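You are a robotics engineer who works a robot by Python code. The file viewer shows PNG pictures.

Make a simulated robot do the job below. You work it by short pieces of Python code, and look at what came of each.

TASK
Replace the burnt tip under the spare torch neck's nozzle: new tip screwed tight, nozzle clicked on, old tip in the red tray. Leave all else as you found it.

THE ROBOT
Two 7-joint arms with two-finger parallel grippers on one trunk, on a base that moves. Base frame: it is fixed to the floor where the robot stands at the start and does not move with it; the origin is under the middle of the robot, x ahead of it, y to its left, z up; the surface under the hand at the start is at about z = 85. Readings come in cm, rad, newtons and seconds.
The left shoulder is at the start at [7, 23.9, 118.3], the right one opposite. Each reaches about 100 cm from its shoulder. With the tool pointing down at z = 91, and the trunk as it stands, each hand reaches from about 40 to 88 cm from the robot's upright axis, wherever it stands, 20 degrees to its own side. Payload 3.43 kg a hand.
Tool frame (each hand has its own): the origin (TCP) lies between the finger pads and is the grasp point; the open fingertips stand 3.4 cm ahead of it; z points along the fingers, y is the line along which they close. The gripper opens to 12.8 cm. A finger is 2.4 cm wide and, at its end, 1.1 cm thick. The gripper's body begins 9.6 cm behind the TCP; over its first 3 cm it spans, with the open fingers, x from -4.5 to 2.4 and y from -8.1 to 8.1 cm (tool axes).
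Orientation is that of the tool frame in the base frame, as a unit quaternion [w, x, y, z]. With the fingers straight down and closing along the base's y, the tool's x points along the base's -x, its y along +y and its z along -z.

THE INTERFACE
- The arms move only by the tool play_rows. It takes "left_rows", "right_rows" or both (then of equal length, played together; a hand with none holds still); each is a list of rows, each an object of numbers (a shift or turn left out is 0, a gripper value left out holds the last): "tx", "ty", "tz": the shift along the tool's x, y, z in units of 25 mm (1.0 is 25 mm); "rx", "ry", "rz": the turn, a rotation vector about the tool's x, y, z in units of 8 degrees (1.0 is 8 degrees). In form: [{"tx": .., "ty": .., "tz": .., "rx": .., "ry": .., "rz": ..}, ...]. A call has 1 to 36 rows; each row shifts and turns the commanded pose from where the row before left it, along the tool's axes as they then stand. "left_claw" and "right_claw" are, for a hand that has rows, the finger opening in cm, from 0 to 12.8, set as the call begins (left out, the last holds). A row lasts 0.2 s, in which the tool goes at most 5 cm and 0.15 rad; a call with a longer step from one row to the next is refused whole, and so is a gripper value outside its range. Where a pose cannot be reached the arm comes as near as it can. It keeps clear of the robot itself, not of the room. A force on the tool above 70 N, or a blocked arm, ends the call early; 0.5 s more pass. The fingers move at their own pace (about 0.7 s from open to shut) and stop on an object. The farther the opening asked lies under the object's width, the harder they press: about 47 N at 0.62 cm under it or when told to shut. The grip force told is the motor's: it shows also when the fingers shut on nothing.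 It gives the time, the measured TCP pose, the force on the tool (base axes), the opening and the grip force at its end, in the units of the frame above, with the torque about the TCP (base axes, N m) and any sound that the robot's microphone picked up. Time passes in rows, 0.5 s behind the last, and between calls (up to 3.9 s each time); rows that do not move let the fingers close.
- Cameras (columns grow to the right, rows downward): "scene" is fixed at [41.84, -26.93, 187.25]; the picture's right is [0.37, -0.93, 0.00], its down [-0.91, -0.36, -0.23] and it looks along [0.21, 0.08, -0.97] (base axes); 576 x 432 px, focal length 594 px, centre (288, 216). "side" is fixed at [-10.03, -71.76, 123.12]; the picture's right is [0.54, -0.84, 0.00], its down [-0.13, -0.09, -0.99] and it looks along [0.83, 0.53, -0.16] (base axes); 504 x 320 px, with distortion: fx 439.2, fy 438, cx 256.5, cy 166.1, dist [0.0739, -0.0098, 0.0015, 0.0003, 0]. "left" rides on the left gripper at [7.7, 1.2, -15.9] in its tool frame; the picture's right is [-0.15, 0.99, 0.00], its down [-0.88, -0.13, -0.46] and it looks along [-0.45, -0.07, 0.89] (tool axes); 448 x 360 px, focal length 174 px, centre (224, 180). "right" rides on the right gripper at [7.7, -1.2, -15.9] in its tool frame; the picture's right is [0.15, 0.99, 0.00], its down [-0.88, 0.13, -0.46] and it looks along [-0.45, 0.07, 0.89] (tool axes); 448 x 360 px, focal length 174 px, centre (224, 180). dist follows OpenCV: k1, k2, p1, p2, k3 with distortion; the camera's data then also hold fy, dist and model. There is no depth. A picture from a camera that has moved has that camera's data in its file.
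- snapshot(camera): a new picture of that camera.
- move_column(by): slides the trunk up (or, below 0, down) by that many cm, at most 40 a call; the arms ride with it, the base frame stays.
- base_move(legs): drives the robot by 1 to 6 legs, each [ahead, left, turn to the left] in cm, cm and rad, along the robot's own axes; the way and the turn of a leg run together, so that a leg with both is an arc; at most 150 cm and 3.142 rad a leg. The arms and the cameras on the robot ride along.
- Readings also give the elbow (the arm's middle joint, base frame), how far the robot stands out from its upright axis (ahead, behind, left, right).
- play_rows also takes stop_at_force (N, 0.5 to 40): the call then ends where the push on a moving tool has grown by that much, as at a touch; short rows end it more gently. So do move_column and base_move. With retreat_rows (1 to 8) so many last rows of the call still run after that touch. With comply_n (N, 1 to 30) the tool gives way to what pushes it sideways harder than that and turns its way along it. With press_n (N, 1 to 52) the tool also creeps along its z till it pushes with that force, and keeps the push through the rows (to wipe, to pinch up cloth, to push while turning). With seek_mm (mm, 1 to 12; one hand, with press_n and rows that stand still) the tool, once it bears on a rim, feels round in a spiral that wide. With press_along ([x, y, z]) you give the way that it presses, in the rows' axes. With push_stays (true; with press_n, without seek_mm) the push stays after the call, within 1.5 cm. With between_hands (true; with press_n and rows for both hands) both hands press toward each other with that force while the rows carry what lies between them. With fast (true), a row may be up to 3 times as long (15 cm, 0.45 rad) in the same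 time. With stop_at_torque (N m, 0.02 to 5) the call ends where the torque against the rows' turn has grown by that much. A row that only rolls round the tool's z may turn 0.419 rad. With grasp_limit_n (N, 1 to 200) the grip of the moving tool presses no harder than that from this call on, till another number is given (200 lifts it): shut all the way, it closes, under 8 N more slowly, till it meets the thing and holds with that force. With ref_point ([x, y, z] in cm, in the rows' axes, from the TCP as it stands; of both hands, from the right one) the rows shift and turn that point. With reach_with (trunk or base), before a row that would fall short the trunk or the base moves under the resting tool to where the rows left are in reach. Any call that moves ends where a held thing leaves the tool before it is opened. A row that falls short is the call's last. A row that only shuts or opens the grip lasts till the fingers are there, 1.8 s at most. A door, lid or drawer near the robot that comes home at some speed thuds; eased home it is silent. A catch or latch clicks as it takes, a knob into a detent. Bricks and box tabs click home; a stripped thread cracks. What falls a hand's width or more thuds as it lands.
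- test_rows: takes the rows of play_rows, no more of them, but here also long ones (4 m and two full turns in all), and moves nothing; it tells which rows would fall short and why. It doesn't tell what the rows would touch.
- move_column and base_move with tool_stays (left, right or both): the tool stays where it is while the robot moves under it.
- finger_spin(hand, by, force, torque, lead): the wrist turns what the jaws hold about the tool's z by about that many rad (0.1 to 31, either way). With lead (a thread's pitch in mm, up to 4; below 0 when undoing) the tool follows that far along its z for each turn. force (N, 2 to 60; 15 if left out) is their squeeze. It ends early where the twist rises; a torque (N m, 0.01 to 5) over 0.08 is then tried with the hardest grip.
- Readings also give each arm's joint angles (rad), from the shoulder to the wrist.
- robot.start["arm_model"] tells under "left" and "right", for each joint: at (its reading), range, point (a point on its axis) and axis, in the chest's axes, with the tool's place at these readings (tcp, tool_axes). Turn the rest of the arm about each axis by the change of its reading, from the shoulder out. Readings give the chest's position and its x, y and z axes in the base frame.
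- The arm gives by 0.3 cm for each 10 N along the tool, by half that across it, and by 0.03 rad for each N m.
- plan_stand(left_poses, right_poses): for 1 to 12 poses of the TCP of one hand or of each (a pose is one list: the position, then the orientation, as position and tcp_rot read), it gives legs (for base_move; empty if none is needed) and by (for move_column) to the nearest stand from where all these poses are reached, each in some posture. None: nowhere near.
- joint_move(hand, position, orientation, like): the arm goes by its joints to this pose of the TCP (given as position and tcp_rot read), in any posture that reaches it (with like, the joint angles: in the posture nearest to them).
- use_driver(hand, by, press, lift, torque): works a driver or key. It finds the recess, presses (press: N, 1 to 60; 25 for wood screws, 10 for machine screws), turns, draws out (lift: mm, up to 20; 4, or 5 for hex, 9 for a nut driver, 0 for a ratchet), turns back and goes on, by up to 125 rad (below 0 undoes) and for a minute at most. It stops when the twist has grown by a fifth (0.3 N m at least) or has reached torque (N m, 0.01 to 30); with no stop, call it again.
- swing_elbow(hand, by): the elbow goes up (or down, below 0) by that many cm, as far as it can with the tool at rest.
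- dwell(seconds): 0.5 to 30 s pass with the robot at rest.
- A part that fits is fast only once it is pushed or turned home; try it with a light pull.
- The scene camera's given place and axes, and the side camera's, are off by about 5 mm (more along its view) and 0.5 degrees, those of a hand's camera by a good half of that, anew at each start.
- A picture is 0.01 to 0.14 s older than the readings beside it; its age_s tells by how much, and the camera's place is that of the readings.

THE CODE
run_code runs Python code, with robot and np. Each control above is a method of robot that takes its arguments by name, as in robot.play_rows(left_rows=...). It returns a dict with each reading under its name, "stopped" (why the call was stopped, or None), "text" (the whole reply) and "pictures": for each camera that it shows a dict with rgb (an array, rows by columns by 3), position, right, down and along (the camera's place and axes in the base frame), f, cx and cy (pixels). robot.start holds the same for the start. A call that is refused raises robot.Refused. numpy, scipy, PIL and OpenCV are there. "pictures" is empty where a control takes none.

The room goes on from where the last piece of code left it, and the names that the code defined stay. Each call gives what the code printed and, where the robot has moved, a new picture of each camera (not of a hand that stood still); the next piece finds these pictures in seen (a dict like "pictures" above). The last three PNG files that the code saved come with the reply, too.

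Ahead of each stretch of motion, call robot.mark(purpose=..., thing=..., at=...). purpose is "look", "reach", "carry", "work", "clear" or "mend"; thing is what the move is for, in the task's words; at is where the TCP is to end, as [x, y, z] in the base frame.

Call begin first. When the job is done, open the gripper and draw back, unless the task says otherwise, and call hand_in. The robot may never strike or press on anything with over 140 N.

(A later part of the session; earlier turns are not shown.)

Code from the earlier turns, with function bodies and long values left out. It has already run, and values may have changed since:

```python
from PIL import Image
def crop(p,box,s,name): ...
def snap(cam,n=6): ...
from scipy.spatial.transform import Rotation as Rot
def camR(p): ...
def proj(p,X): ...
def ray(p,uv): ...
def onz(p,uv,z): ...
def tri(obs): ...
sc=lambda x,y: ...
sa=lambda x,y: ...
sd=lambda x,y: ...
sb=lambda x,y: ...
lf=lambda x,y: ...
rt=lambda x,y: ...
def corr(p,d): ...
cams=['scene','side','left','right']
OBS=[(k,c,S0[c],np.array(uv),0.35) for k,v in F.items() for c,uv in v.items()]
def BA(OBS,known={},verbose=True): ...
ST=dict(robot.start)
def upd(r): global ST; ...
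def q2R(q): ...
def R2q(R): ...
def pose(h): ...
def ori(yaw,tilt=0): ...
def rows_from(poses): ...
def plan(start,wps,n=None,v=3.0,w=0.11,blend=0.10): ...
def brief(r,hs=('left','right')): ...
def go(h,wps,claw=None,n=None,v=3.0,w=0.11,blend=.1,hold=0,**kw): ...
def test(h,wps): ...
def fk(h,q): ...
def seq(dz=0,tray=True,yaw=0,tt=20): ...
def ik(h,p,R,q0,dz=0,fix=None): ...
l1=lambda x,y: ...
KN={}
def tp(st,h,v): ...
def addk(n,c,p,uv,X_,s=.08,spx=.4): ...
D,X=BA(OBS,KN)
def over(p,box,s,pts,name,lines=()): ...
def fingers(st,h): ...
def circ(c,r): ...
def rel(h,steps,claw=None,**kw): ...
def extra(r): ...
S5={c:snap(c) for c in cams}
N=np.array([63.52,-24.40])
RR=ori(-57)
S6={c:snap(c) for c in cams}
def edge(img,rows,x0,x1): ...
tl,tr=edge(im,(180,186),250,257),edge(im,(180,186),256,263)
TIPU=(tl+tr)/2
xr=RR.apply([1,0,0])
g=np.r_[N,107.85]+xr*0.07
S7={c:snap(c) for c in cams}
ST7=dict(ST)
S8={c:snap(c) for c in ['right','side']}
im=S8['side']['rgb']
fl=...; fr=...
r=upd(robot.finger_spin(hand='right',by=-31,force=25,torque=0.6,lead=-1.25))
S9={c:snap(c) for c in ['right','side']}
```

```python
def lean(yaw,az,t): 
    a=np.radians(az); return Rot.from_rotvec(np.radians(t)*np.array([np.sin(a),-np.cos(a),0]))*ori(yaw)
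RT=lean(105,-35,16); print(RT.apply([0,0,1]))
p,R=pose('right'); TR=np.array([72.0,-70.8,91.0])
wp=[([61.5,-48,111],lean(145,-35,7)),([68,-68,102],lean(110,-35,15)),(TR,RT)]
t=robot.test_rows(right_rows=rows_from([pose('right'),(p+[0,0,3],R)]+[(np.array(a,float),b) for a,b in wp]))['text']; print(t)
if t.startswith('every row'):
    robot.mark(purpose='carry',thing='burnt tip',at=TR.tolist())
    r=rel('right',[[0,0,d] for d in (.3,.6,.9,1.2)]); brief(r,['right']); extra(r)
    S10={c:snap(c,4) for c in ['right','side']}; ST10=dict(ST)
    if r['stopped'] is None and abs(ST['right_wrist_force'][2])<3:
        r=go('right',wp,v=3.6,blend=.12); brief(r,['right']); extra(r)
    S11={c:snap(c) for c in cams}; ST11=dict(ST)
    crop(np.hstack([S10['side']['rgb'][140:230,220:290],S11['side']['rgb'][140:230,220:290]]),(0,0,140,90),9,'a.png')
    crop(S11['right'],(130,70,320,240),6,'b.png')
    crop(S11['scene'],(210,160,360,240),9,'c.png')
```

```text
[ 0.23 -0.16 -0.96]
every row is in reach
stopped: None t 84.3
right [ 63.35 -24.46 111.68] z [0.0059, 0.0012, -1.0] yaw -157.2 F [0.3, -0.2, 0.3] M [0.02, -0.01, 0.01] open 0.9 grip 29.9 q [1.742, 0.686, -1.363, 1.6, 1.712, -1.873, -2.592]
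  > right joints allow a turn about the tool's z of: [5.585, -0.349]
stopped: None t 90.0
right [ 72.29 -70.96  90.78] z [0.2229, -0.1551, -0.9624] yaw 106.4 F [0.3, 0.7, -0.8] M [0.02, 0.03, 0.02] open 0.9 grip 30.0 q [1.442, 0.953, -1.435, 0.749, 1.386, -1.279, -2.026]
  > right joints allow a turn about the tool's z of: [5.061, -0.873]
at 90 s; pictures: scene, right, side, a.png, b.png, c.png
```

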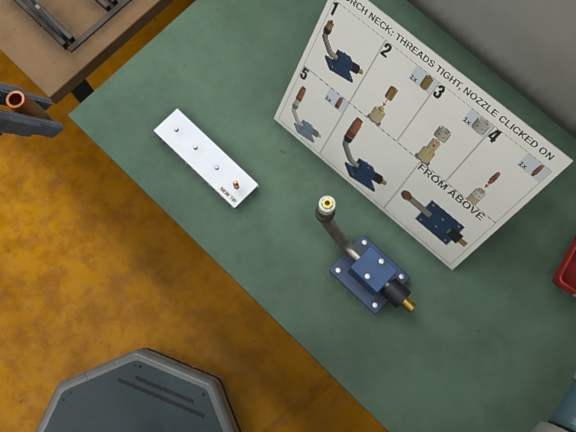

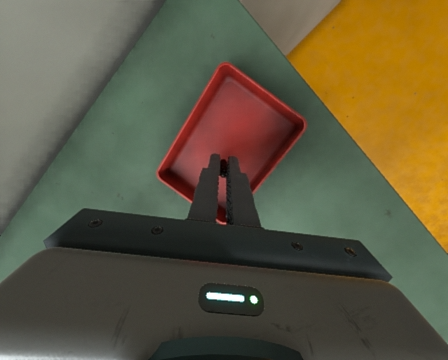

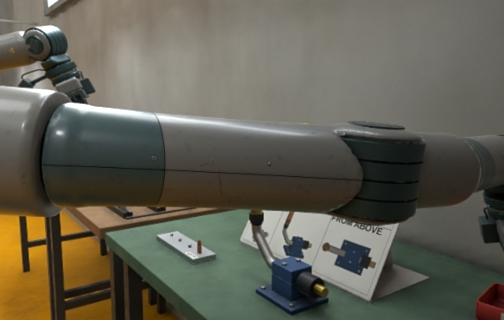

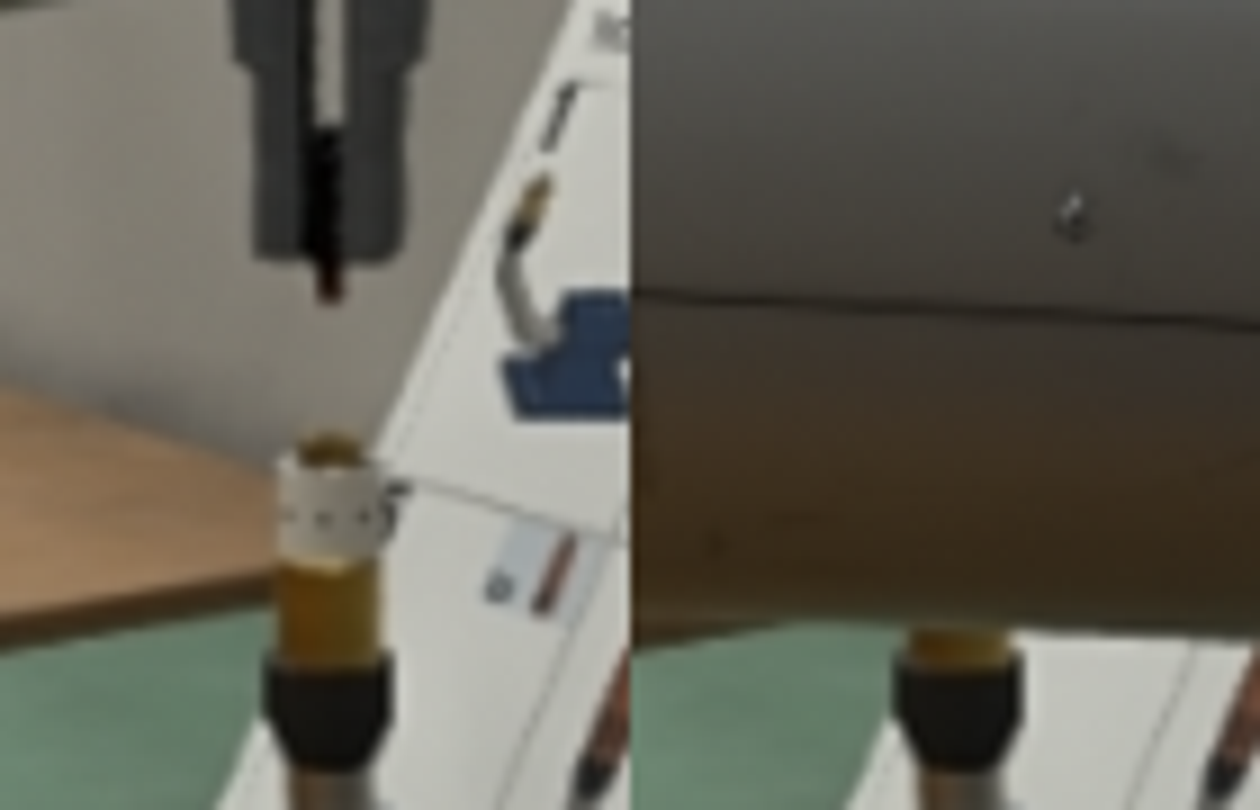

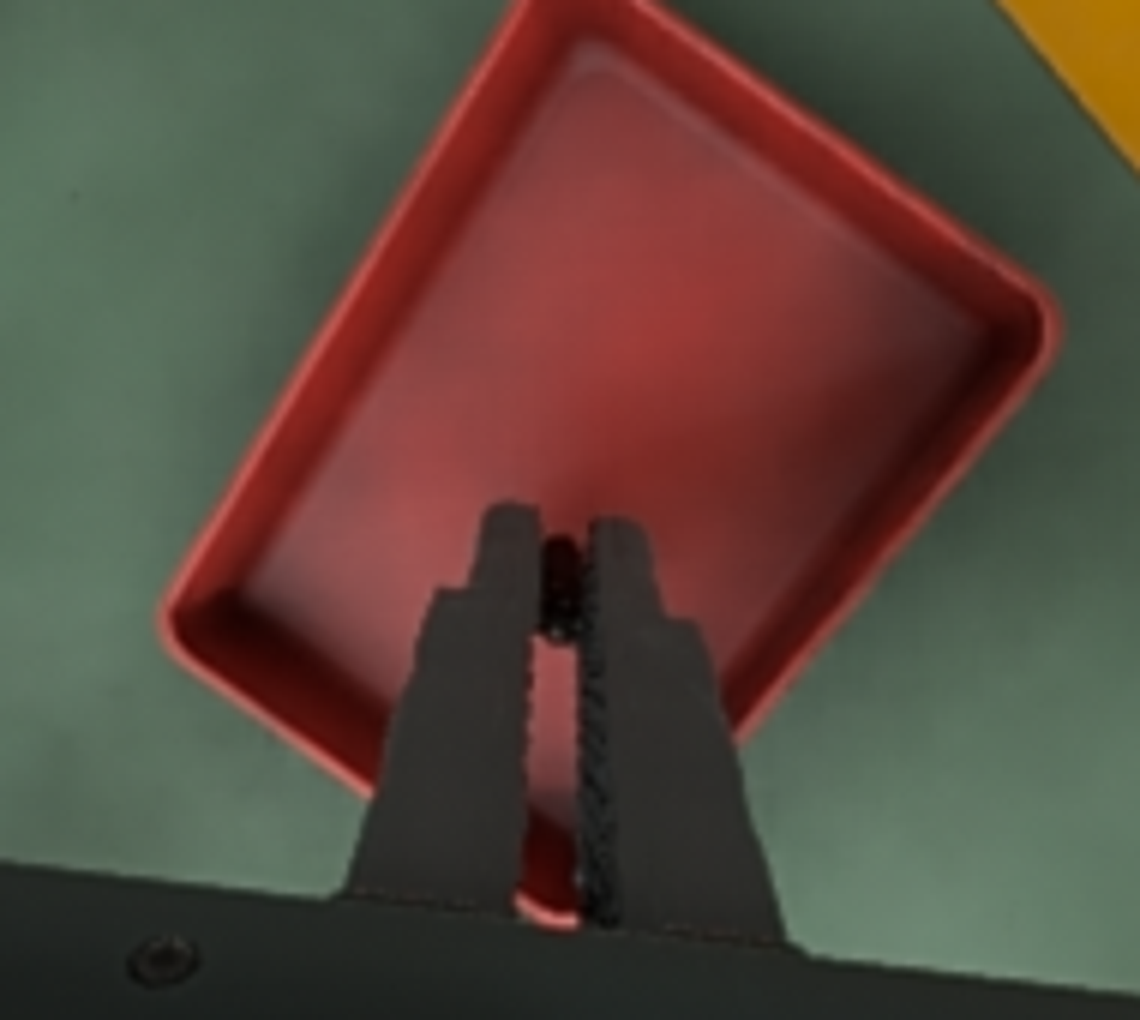

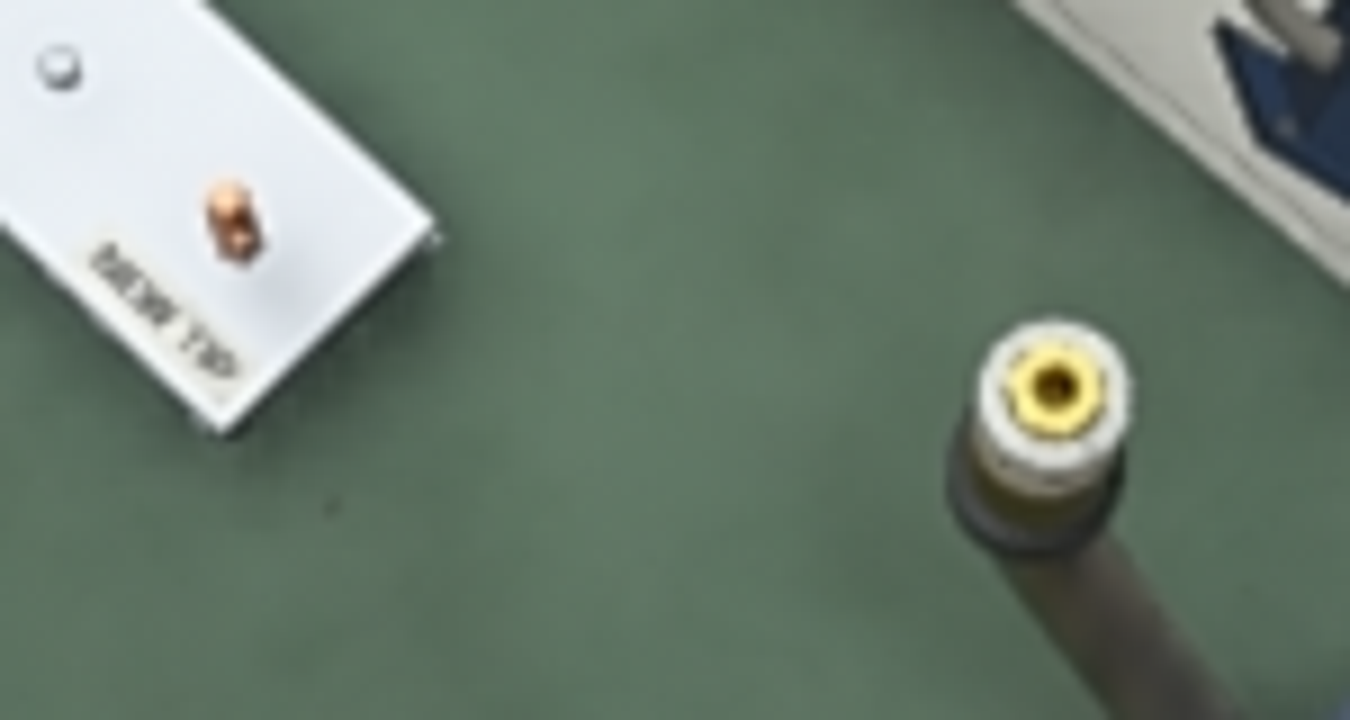

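```python
r6=lambda x,y:np.array((150+x/8,100+y/8)); r6b=lambda x,y:np.array((250+x/10,y/10))
for n,uv in dict(s_nl=r6(347,203),s_nr=r6(128,317),t_n=r6(221,353),t_f=r6(282,450),s_fl=r6(447,384),c_bl=r6(1276,165),c_br=r6(223,692),p_nr=r6b(110,651),p_fr=r6b(204,919),p_nl=r6b(1088,100),p_fl=r6b(1131,432)).items():
    OBS.append((n,'right',S6['right'],uv,.35))
OBS+= [('oldtop','right',S6['right'],r6(582,381),.35),('oldtop','right',S7['right'],np.array((180+507/12,120+654/12)),.35),('oldtop','side',S5['side'],np.array((TIPU,120+479/9)),.35),('oldtop','scene',S5['scene'],np.array((210+1068/9,160+335/9)),.35)]
KN['oldtop']=(np.array([63.38,-24.45,107.2]),np.array([.05,.05,.2]))
D,X=BA(OBS,KN,False); print(X['newtop'],X['oldtop'],X['p_nr'],X['p_fr'])
T=X['newtop'][:2].copy()
r=rel('right',[[0,0,-.4],[0,0,-.35]]); brief(r,['right']); extra(r)
robot.mark(purpose='clear',thing='burnt tip',at=[69,-68,102])
r=upd(robot.play_rows(right_rows=[{}],right_claw=2.8)); extra(r)
S12=snap('right',2); crop(S12,(130,50,320,240),5,'a.png')
RN=ori(123)
robot.mark(purpose='reach',thing='new tip',at=[T[0],T[1],90.1])
r=go('right',[([68.5,-67.5,105],lean(107,-35,14)),([59,-45,113],lean(113,-35,7)),([58.5,-22,113],ori(120)),(np.r_[T,106],RN),(np.r_[T,94.5],RN)],v=3.8,blend=.08); brief(r,['right']); extra(r)
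S13={c:snap(c) for c in cams}; ST13=dict(ST)
over(corr(S13['right'],D['right']),(180,110,260,190),12,[np.r_[T,89.45],np.r_[T,86.3]],'b.png',fingers(ST13,'right'))
over(corr(S13['side'],D['side']),(170,190,230,270),12,[np.r_[T,89.45],np.r_[T,86.3]],'c.png',fingers(ST13,'right'));
```

```text
[64.79 -7.96 89.42] [ 63.38 -24.5  107.23] [61.17 -9.08 86.25] [ 66.67 -11.37  86.4 ]
stopped: None t 91.7
right [ 72.28 -70.76  90.27] z [0.2226, -0.1558, -0.9624] yaw 106.1 F [-0.8, 0.1, 0.0] M [-0.03, -0.02, 0.06] open 0.9 grip 30.1 q [1.429, 0.953, -1.431, 0.754, 1.382, -1.272, -2.018]
  > right joints allow a turn about the tool's z of: [5.061, -0.873]
  > right joints allow a turn about the tool's z of: [5.061, -0.873]
stopped: None t 99.9
right [64.74 -7.92 94.51] z [0.0041, -0.0091, -1.0] yaw 122.8 F [-0.3, 0.5, -0.9] M [0.03, 0.04, -0.03] open 2.78 grip 0.0 q [1.609, 0.396, -1.628, 1.564, 1.593, -1.527, -0.979]
  > right joints allow a turn about the tool's z of: [4.014, -1.92]
at 100 s; pictures: scene, right, side, a.png, b.png, c.png
```

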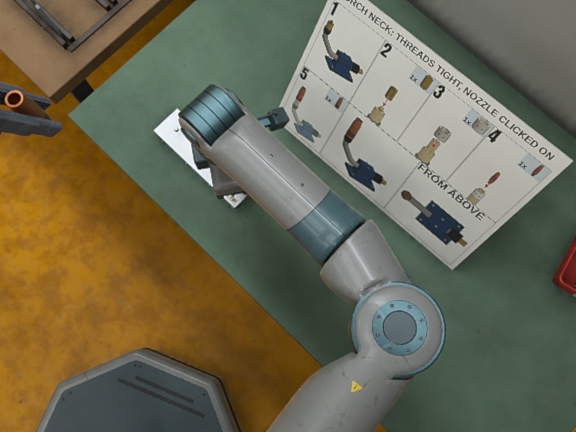

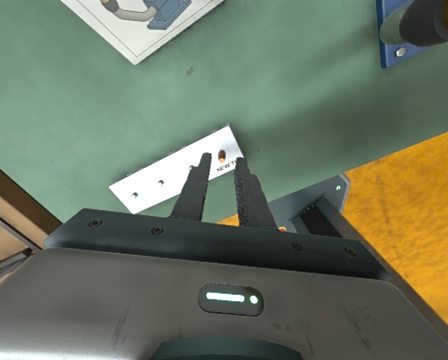

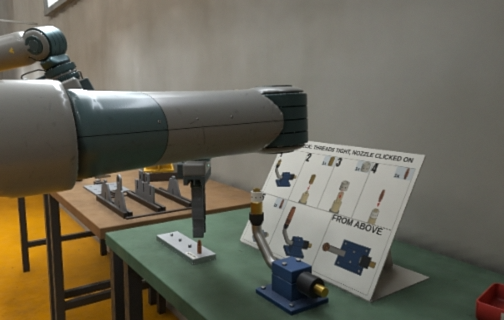

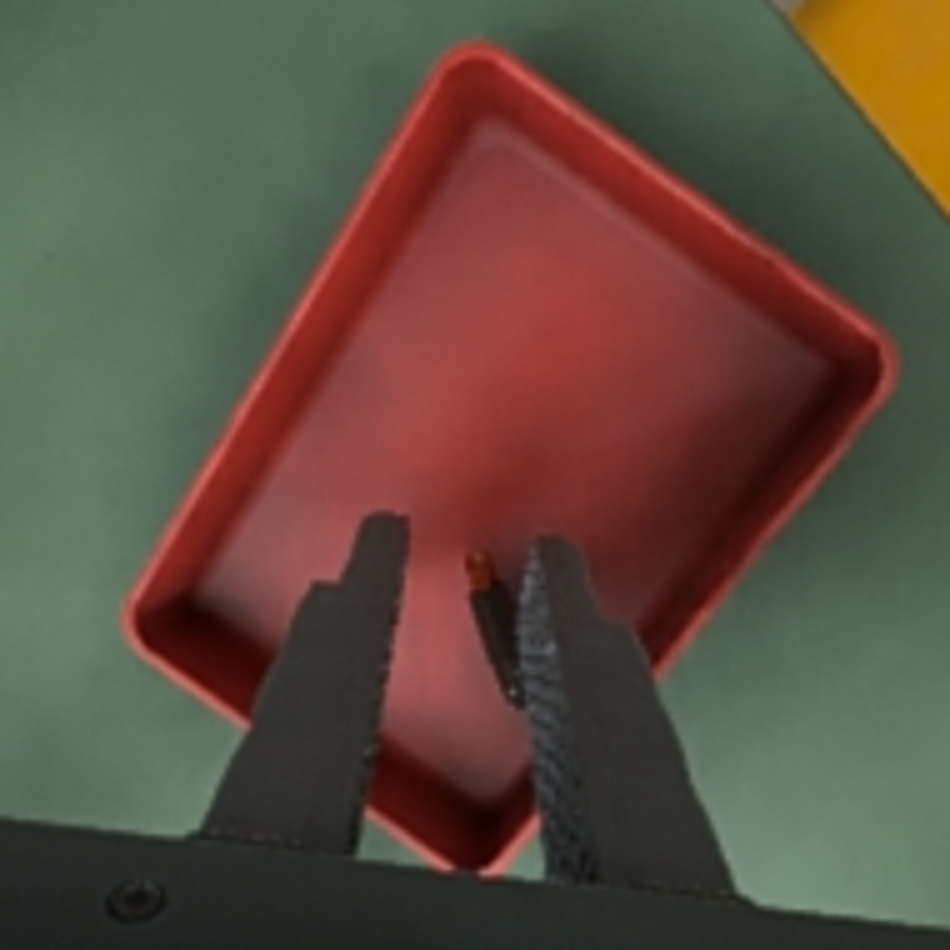

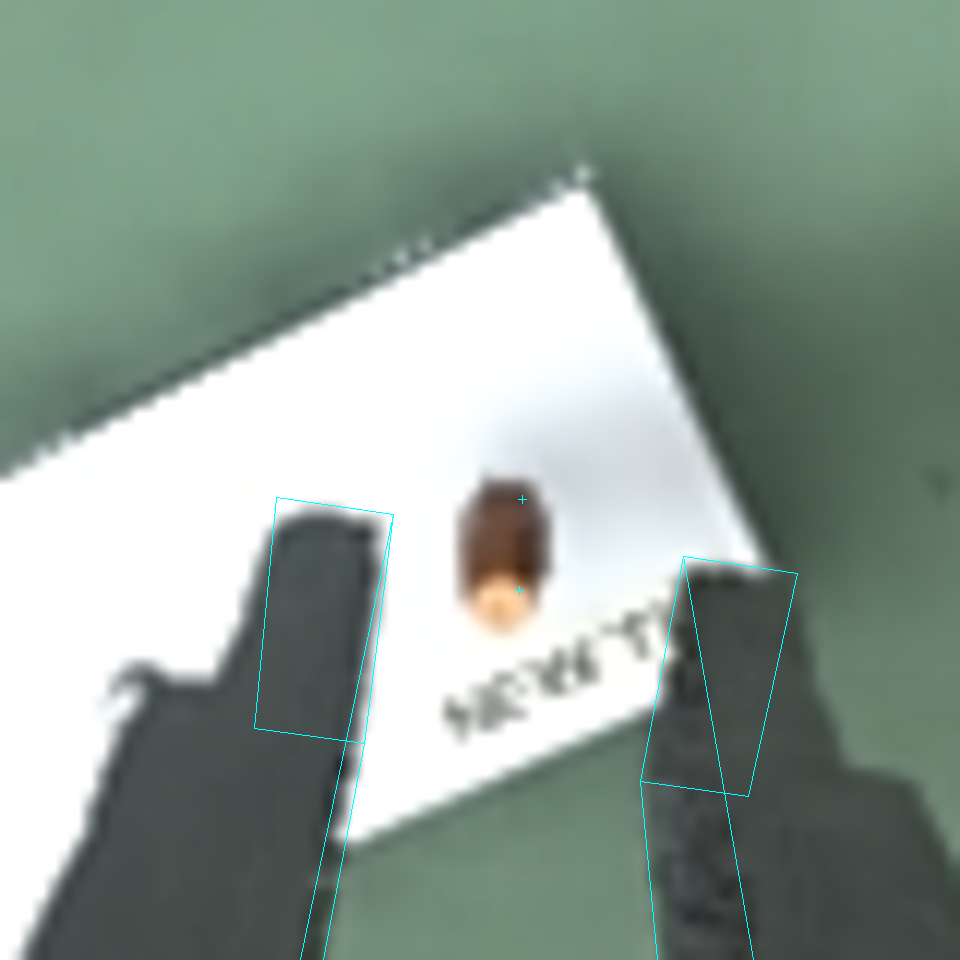

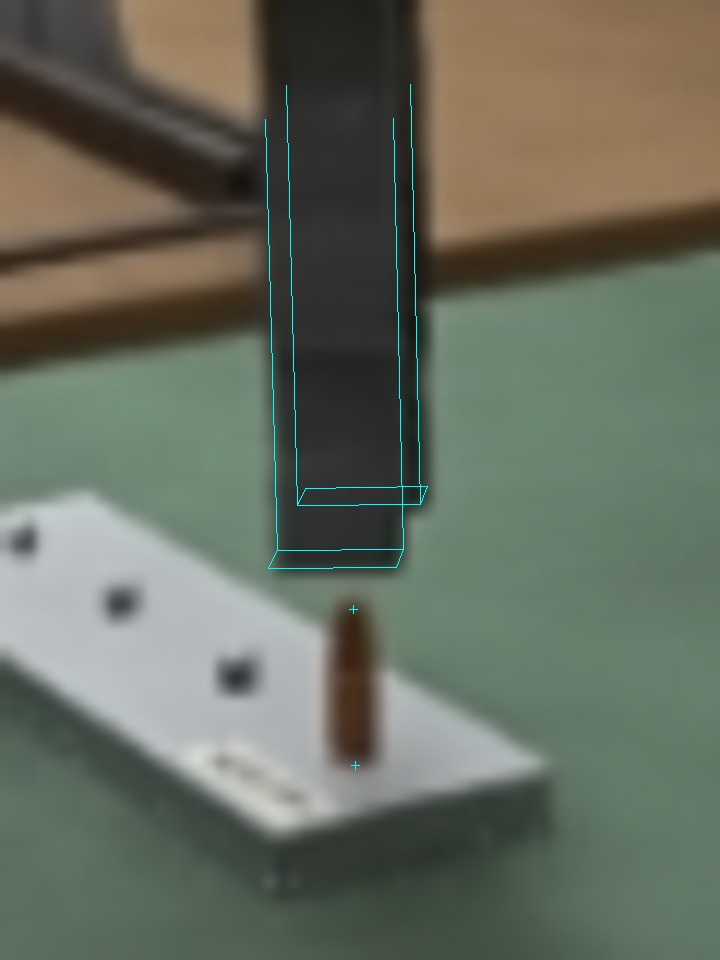

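```python
g=np.r_[T,90.15]+RN.apply([-.05,-.08,0])
r=go('right',[(g,RN)],claw=2.0,v=1.2); brief(r,['right']); extra(r)
S14={c:snap(c) for c in ['right','side']}; ST14=dict(ST)
a=over(corr(S14['right'],D['right']),(200,135,245,190),14,[],None); b=over(corr(S9['right'],D['right']),(200,135,245,190),14,[],None)
Image.fromarray(np.hstack([a,b])).save('a.png')
over(corr(S14['side'],D['side']),(170,190,230,270),12,[np.r_[T,89.45],np.r_[T,86.3]],'c.png',fingers(ST14,'right'));
```

```text
stopped: None t 101.5
right [64.79 -7.86 89.98] z [0.0018, -0.0009, -1.0] yaw 123.4 F [0.4, -0.3, -0.6] M [0.0, -0.01, -0.02] open 1.96 grip 0.0 q [1.543, 0.391, -1.646, 1.546, 1.543, -1.482, -0.997]
  > right joints allow a turn about the tool's z of: [4.014, -1.92]
at 102 s; pictures: scene, right, side, a.png, c.png
```

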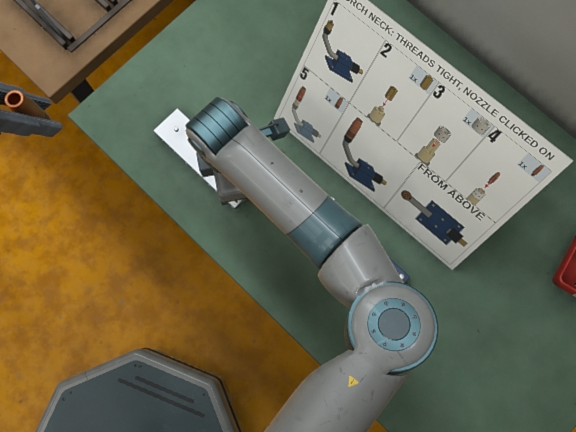

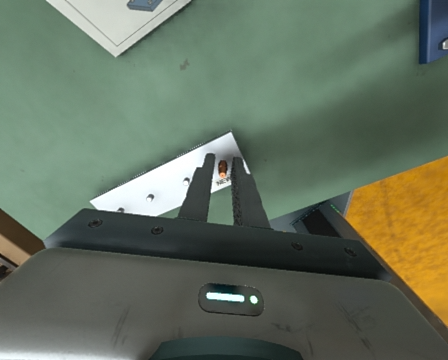

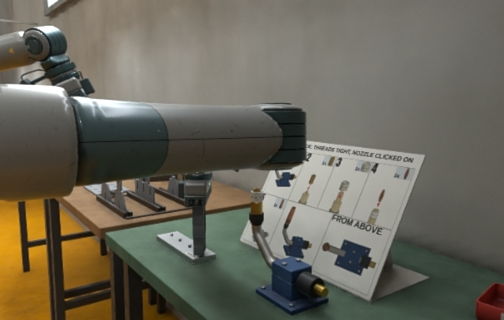

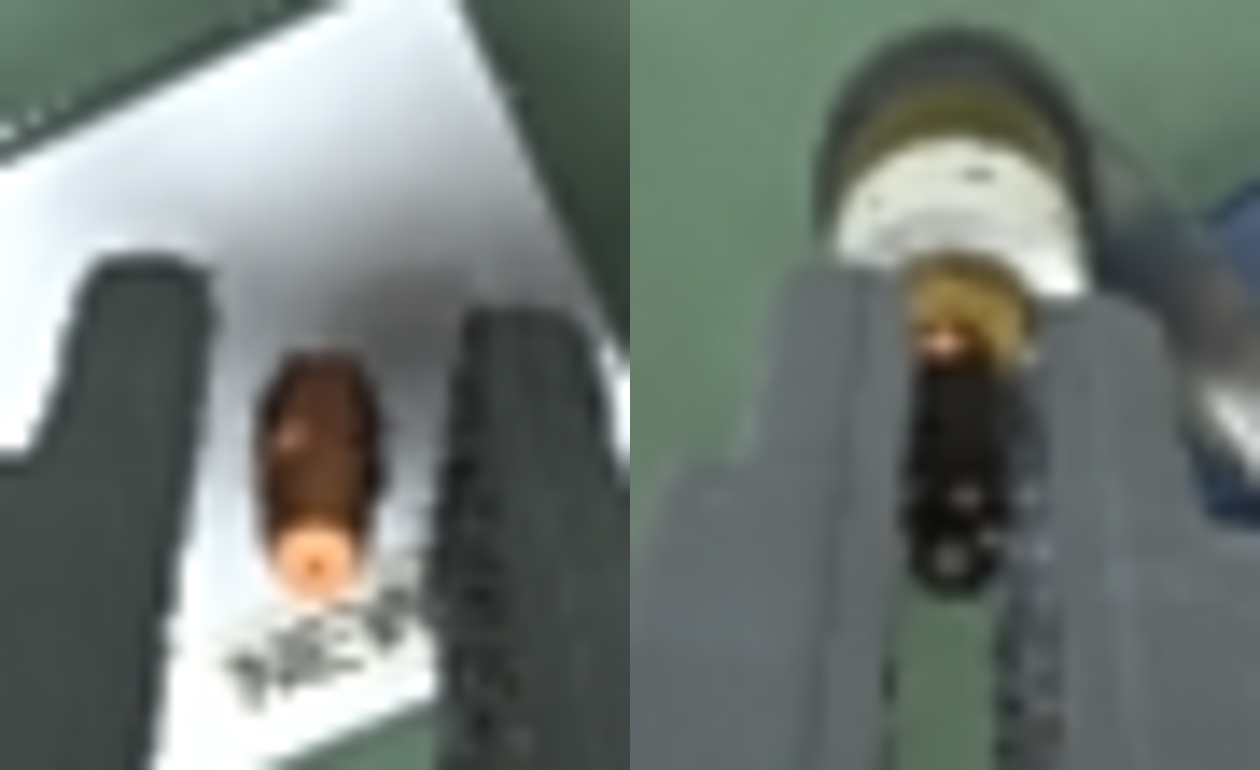

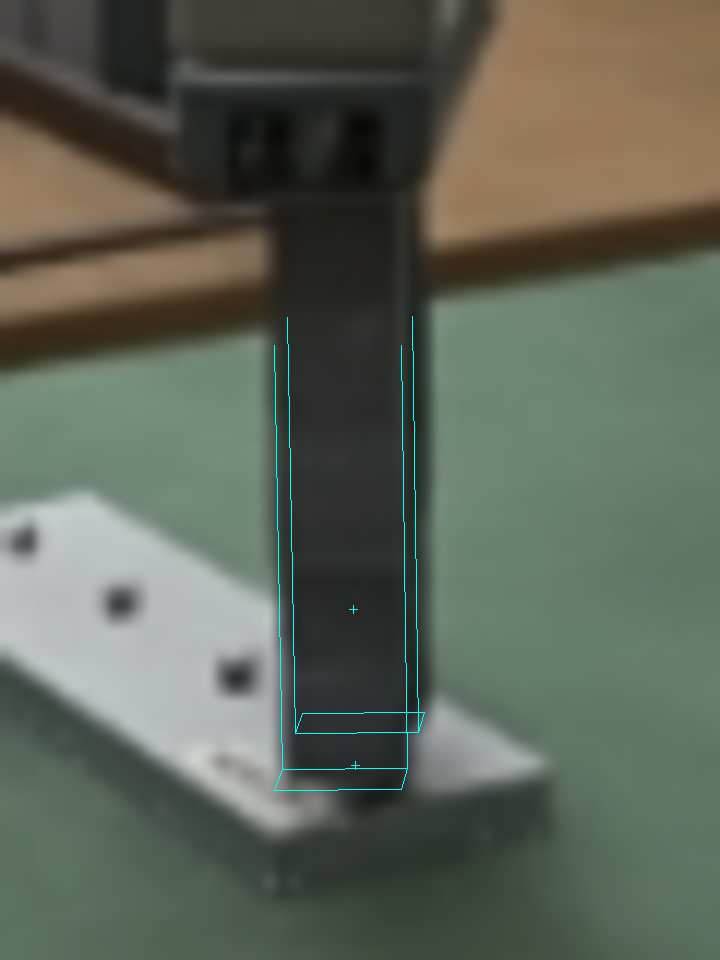

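```python
r=upd(robot.play_rows(right_rows=[{'ty':-.03/2.5},{},{}],right_claw=0)); brief(r,['right']); extra(r); print(r.get('right_mean force'))
S15=snap('right',4); ST15=dict(ST)
N=np.array([63.38,-24.47])
if 0.7<ST['right_opening']<1.15:
    robot.mark(purpose='carry',thing='new tip',at=[N[0],N[1],108.2])
    r=rel('right',[[0,0,d] for d in (.25,.5,.8,1.1)]); brief(r,['right']); extra(r)
    S16={c:snap(c,4) for c in ['right','side']}
    if r['stopped'] is None and abs(ST['right_wrist_force'][2])<3:
        r=go('right',[(np.r_[T+[0,-2],110.5],RN),(np.r_[N+[0.2,3],113],RN),(np.r_[N,111.5],RN),(np.r_[N,109.2],RN)],v=2.8,blend=.1); brief(r,['right']); extra(r)
    S17={c:snap(c) for c in cams}; ST17=dict(ST)
    Image.fromarray(np.hstack([over(p,(200,130,245,190),10,[],None) for p in (S15,S16['right'],S17['right'])])).save('a.png')
    crop(S17['side'],(230,150,285,215),14,'b.png')
```

```text
stopped: None t 102.5
right [64.82 -7.84 89.97] z [-0.0051, 0.0073, -1.0] yaw 123.4 F [0.1, 0.0, 0.5] M [-0.01, -0.01, 0.01] open 0.85 grip 47.1 q [1.541, 0.393, -1.642, 1.543, 1.548, -1.48, -1.004]
  > right joints allow a turn about the tool's z of: [4.014, -1.92]
[-0.18, -0.15, -0.23]
stopped: None t 103.8
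right [64.79 -7.82 92.61] z [-0.0051, 0.0073, -1.0] yaw 123.4 F [0.9, -0.1, -0.3] M [-0.01, -0.03, 0.02] open 0.85 grip 46.9 q [1.571, 0.396, -1.62, 1.55, 1.576, -1.515, -1.0]
  > right joints allow a turn about the tool's z of: [4.014, -1.92]
stopped: None t 108.3
right [ 63.38 -24.38 109.21] z [0.0027, 0.0008, -1.0] yaw 122.9 F [0.7, 0.8, 0.3] M [0.01, 0.01, -0.02] open 0.85 grip 46.7 q [1.796, 0.705, -1.52, 1.627, 1.752, -1.752, -1.203]
  > right joints allow a turn about the tool's z of: [4.189, -1.745]
at 108 s; pictures: scene, right, side, a.png, b.png
```

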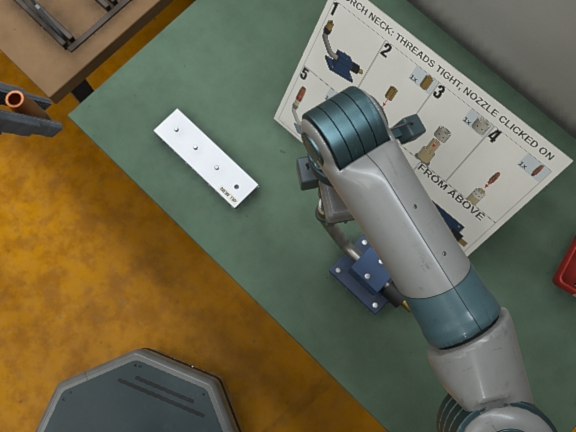

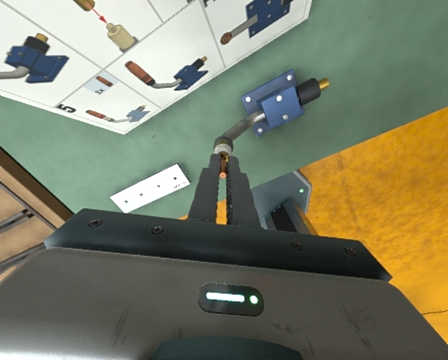

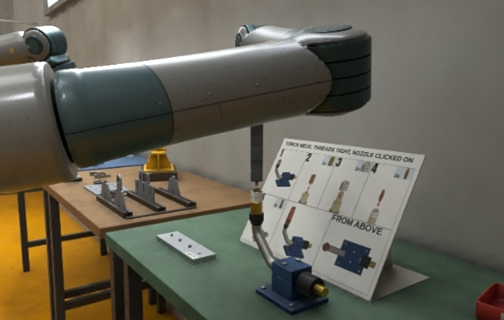

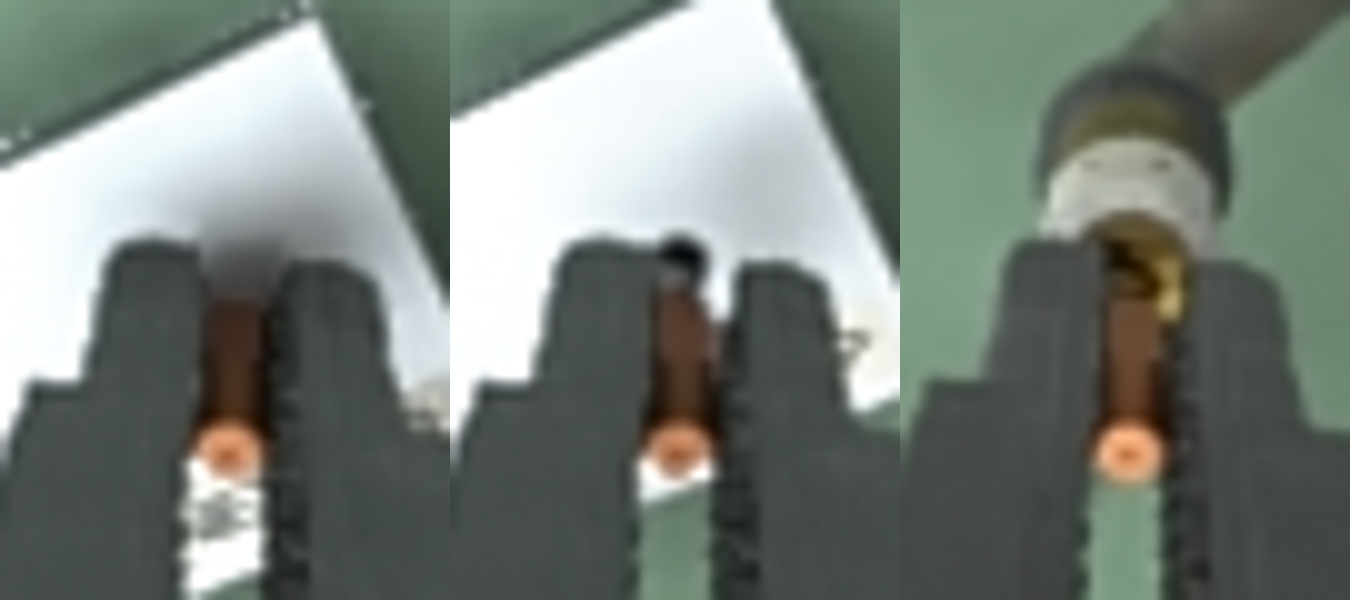

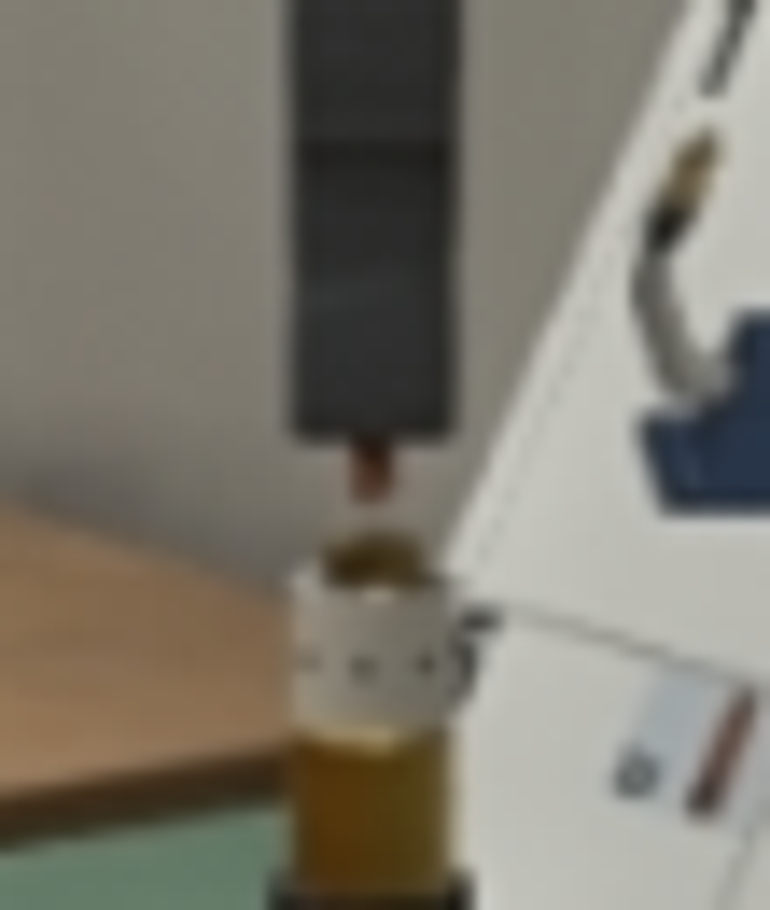

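```python
xr=RN.apply([1,0,0])
r=rel('right',[xr*.04+[0,0,-.25],[0,0,-.25]]+[[0,0,-.1]]*9,stop_at_force=3); brief(r,['right']); extra(r)
S18={c:snap(c) for c in ['right','side']}; ST18=dict(ST)
Image.fromarray(np.hstack([over(p,(200,130,245,190),10,[],None) for p in (S17['right'],S18['right'],S8['right'])])).save('a.png')
crop(S18['side'],(230,150,285,215),14,'b.png')
```

```text
stopped: stopped in row 8 (right hand): the force on the tool changed by as much as was asked; the commanded pose now lies on the row's line, as far along as the tool got t 110.5
right [ 63.44 -24.52 108.24] z [0.0027, 0.0008, -1.0] yaw 122.9 F [0.2, -1.4, -0.4] M [0.04, 0.0, 0.04] open 0.85 grip 46.7 q [1.782, 0.71, -1.522, 1.639, 1.742, -1.74, -1.199]
  > right joints allow a turn about the tool's z of: [4.189, -1.745]
  > stopped in row 8 (right hand): the force on the tool changed by as much as was asked; the commanded pose now lies on the row's line, as far along as the tool got
at 110 s; pictures: scene, right, side, a.png, b.png
```

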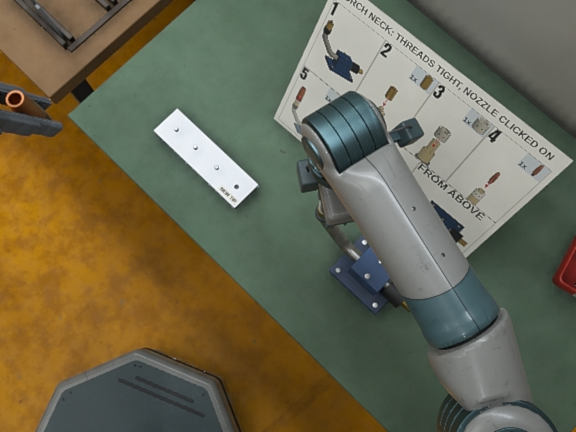

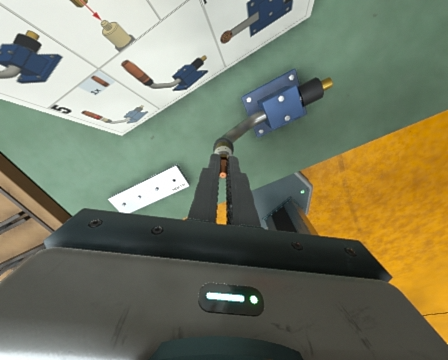

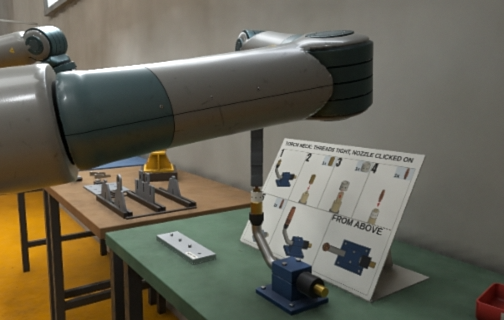

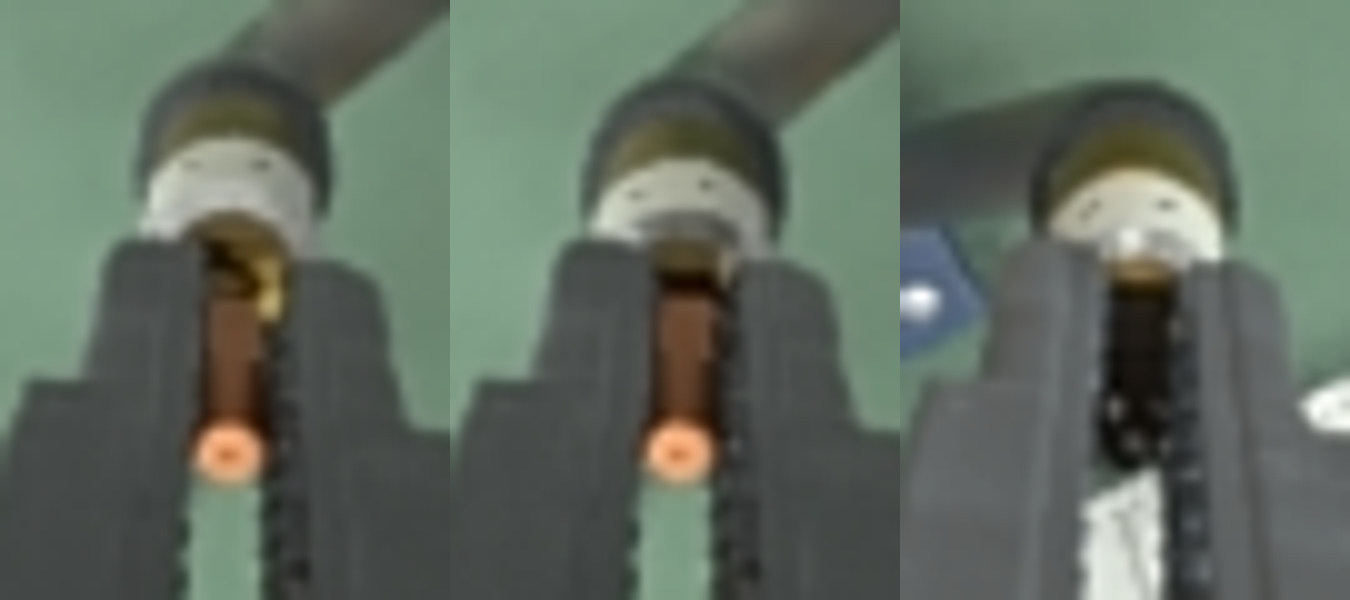

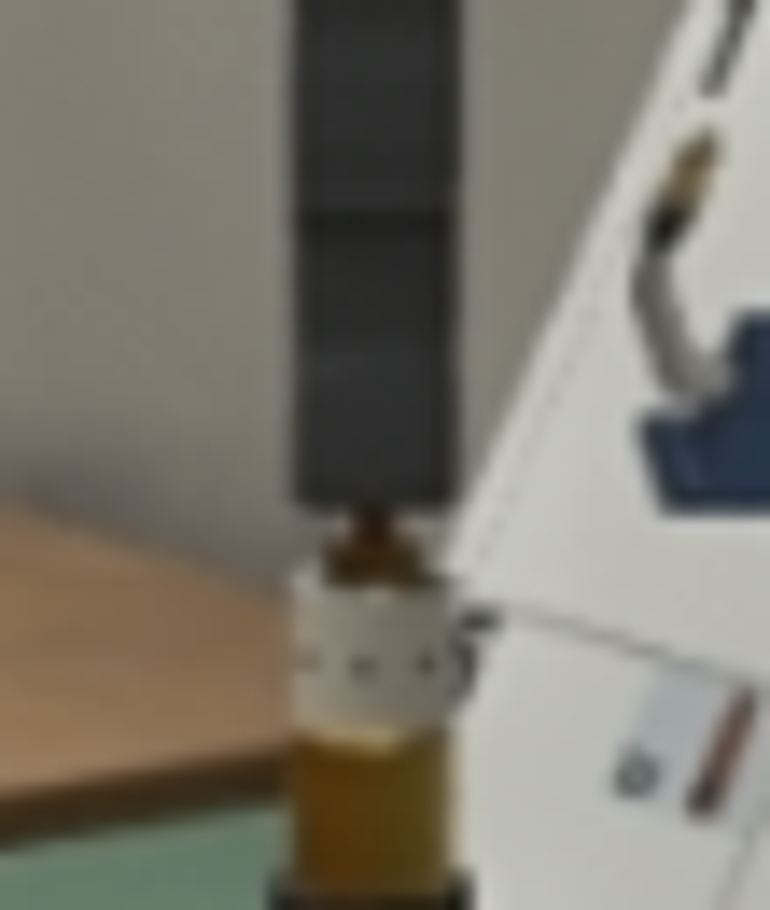

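```python
robot.mark(purpose='work',thing='new tip',at=[N[0],N[1],107.75])
r=upd(robot.play_rows(right_rows=[{},{'rz':.7},{'rz':1.5}]+[{'rz':2.1}]*10+[{'rz':1.0}],press_n=4,stop_at_torque=0.2)); brief(r,['right']); extra(r)
S19={c:snap(c) for c in ['right','side']}; ST19=dict(ST)
Image.fromarray(np.hstack([over(p,(200,130,245,190),10,[],None) for p in (S18['right'],S19['right'],S8['right'])])).save('a.png')
crop(S19['side'],(230,150,285,215),14,'b.png')
```

```text
stopped: None t 113.9
right [ 63.4  -24.57 108.17] z [0.0049, -0.0035, -1.0] yaw -70.5 F [3.0, -1.1, 4.7] M [-0.01, -0.04, 0.01] open 0.85 grip 46.8 q [1.82, 0.71, -1.585, 1.641, 1.761, -1.702, 2.171]
  > right joints allow a turn about the tool's z of: [0.873, -5.061]
at 114 s; pictures: scene, right, side, a.png, b.png
```

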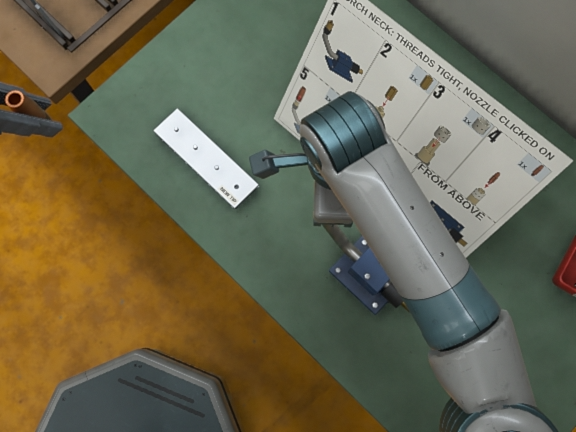

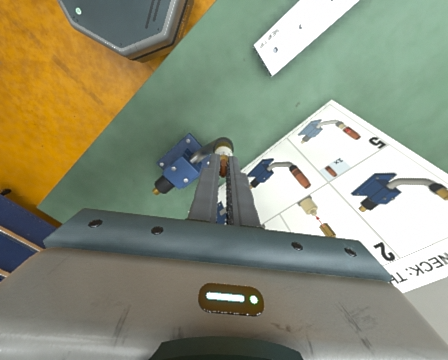

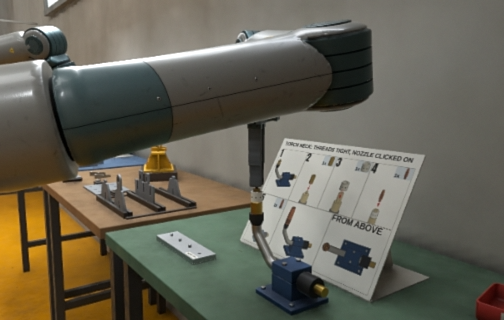

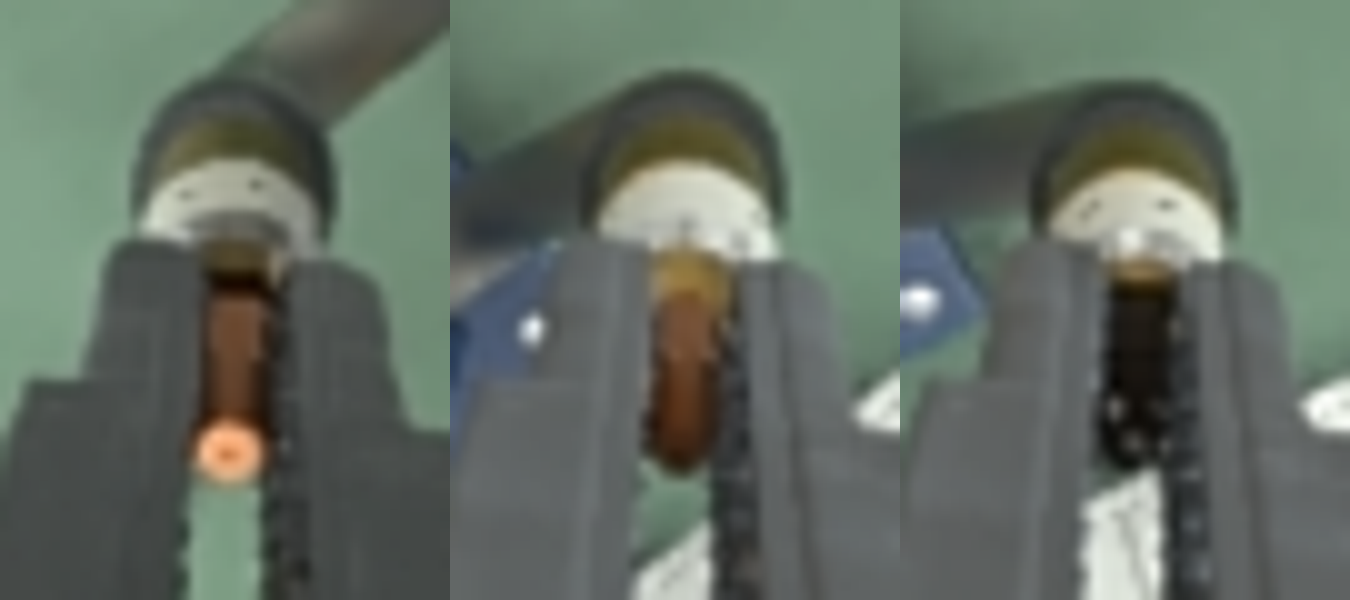

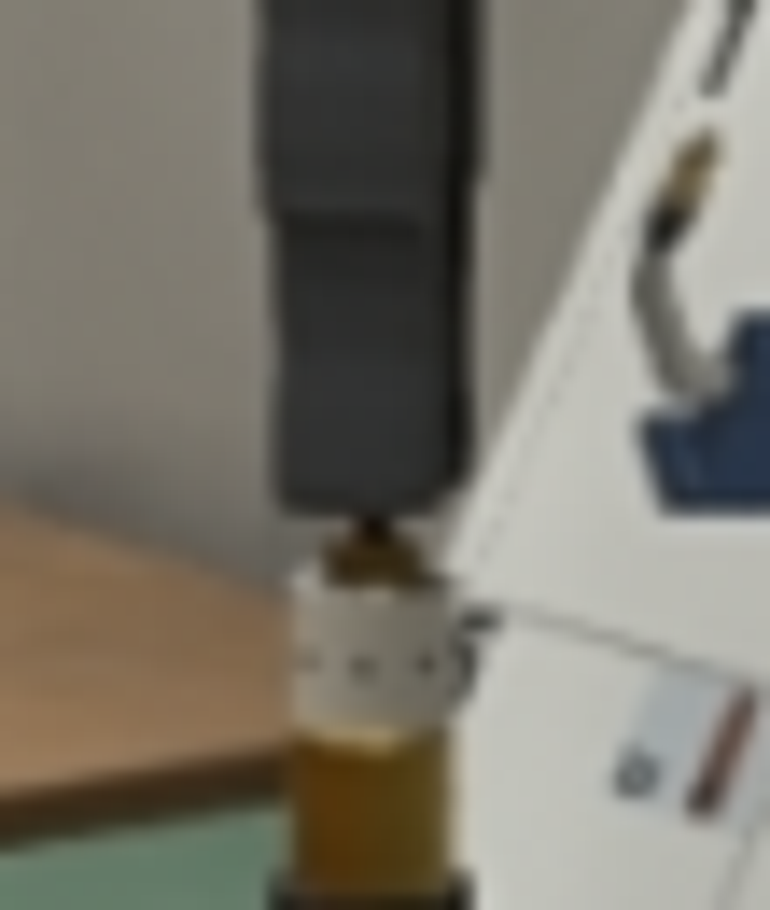

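```python
r=upd(robot.finger_spin(hand='right',by=31,force=20,torque=0.3,lead=1.0)); brief(r,['right']); extra(r)
S20={c:snap(c) for c in ['right','side']}; ST20=dict(ST)
Image.fromarray(np.hstack([over(p,(200,130,245,190),10,[],None) for p in (S19['right'],S20['right'],S7['right'])])).save('a.png')
crop(S20['side'],(230,150,285,215),14,'b.png')
```

```text
stopped: None t 186.8
right [ 63.48 -24.36 107.65] z [-0.0009, 0.0056, -1.0] yaw 108.4 F [0.5, 0.0, 0.8] M [-0.02, 0.0, 0.03] open 1.65 grip 0.1 q [1.48, 0.649, -1.068, 1.639, 1.525, -2.016, -0.93]
  > fingers rolled: 24.086
  > strokes: 12
at 187 s; pictures: scene, right, side, a.png, b.png
```

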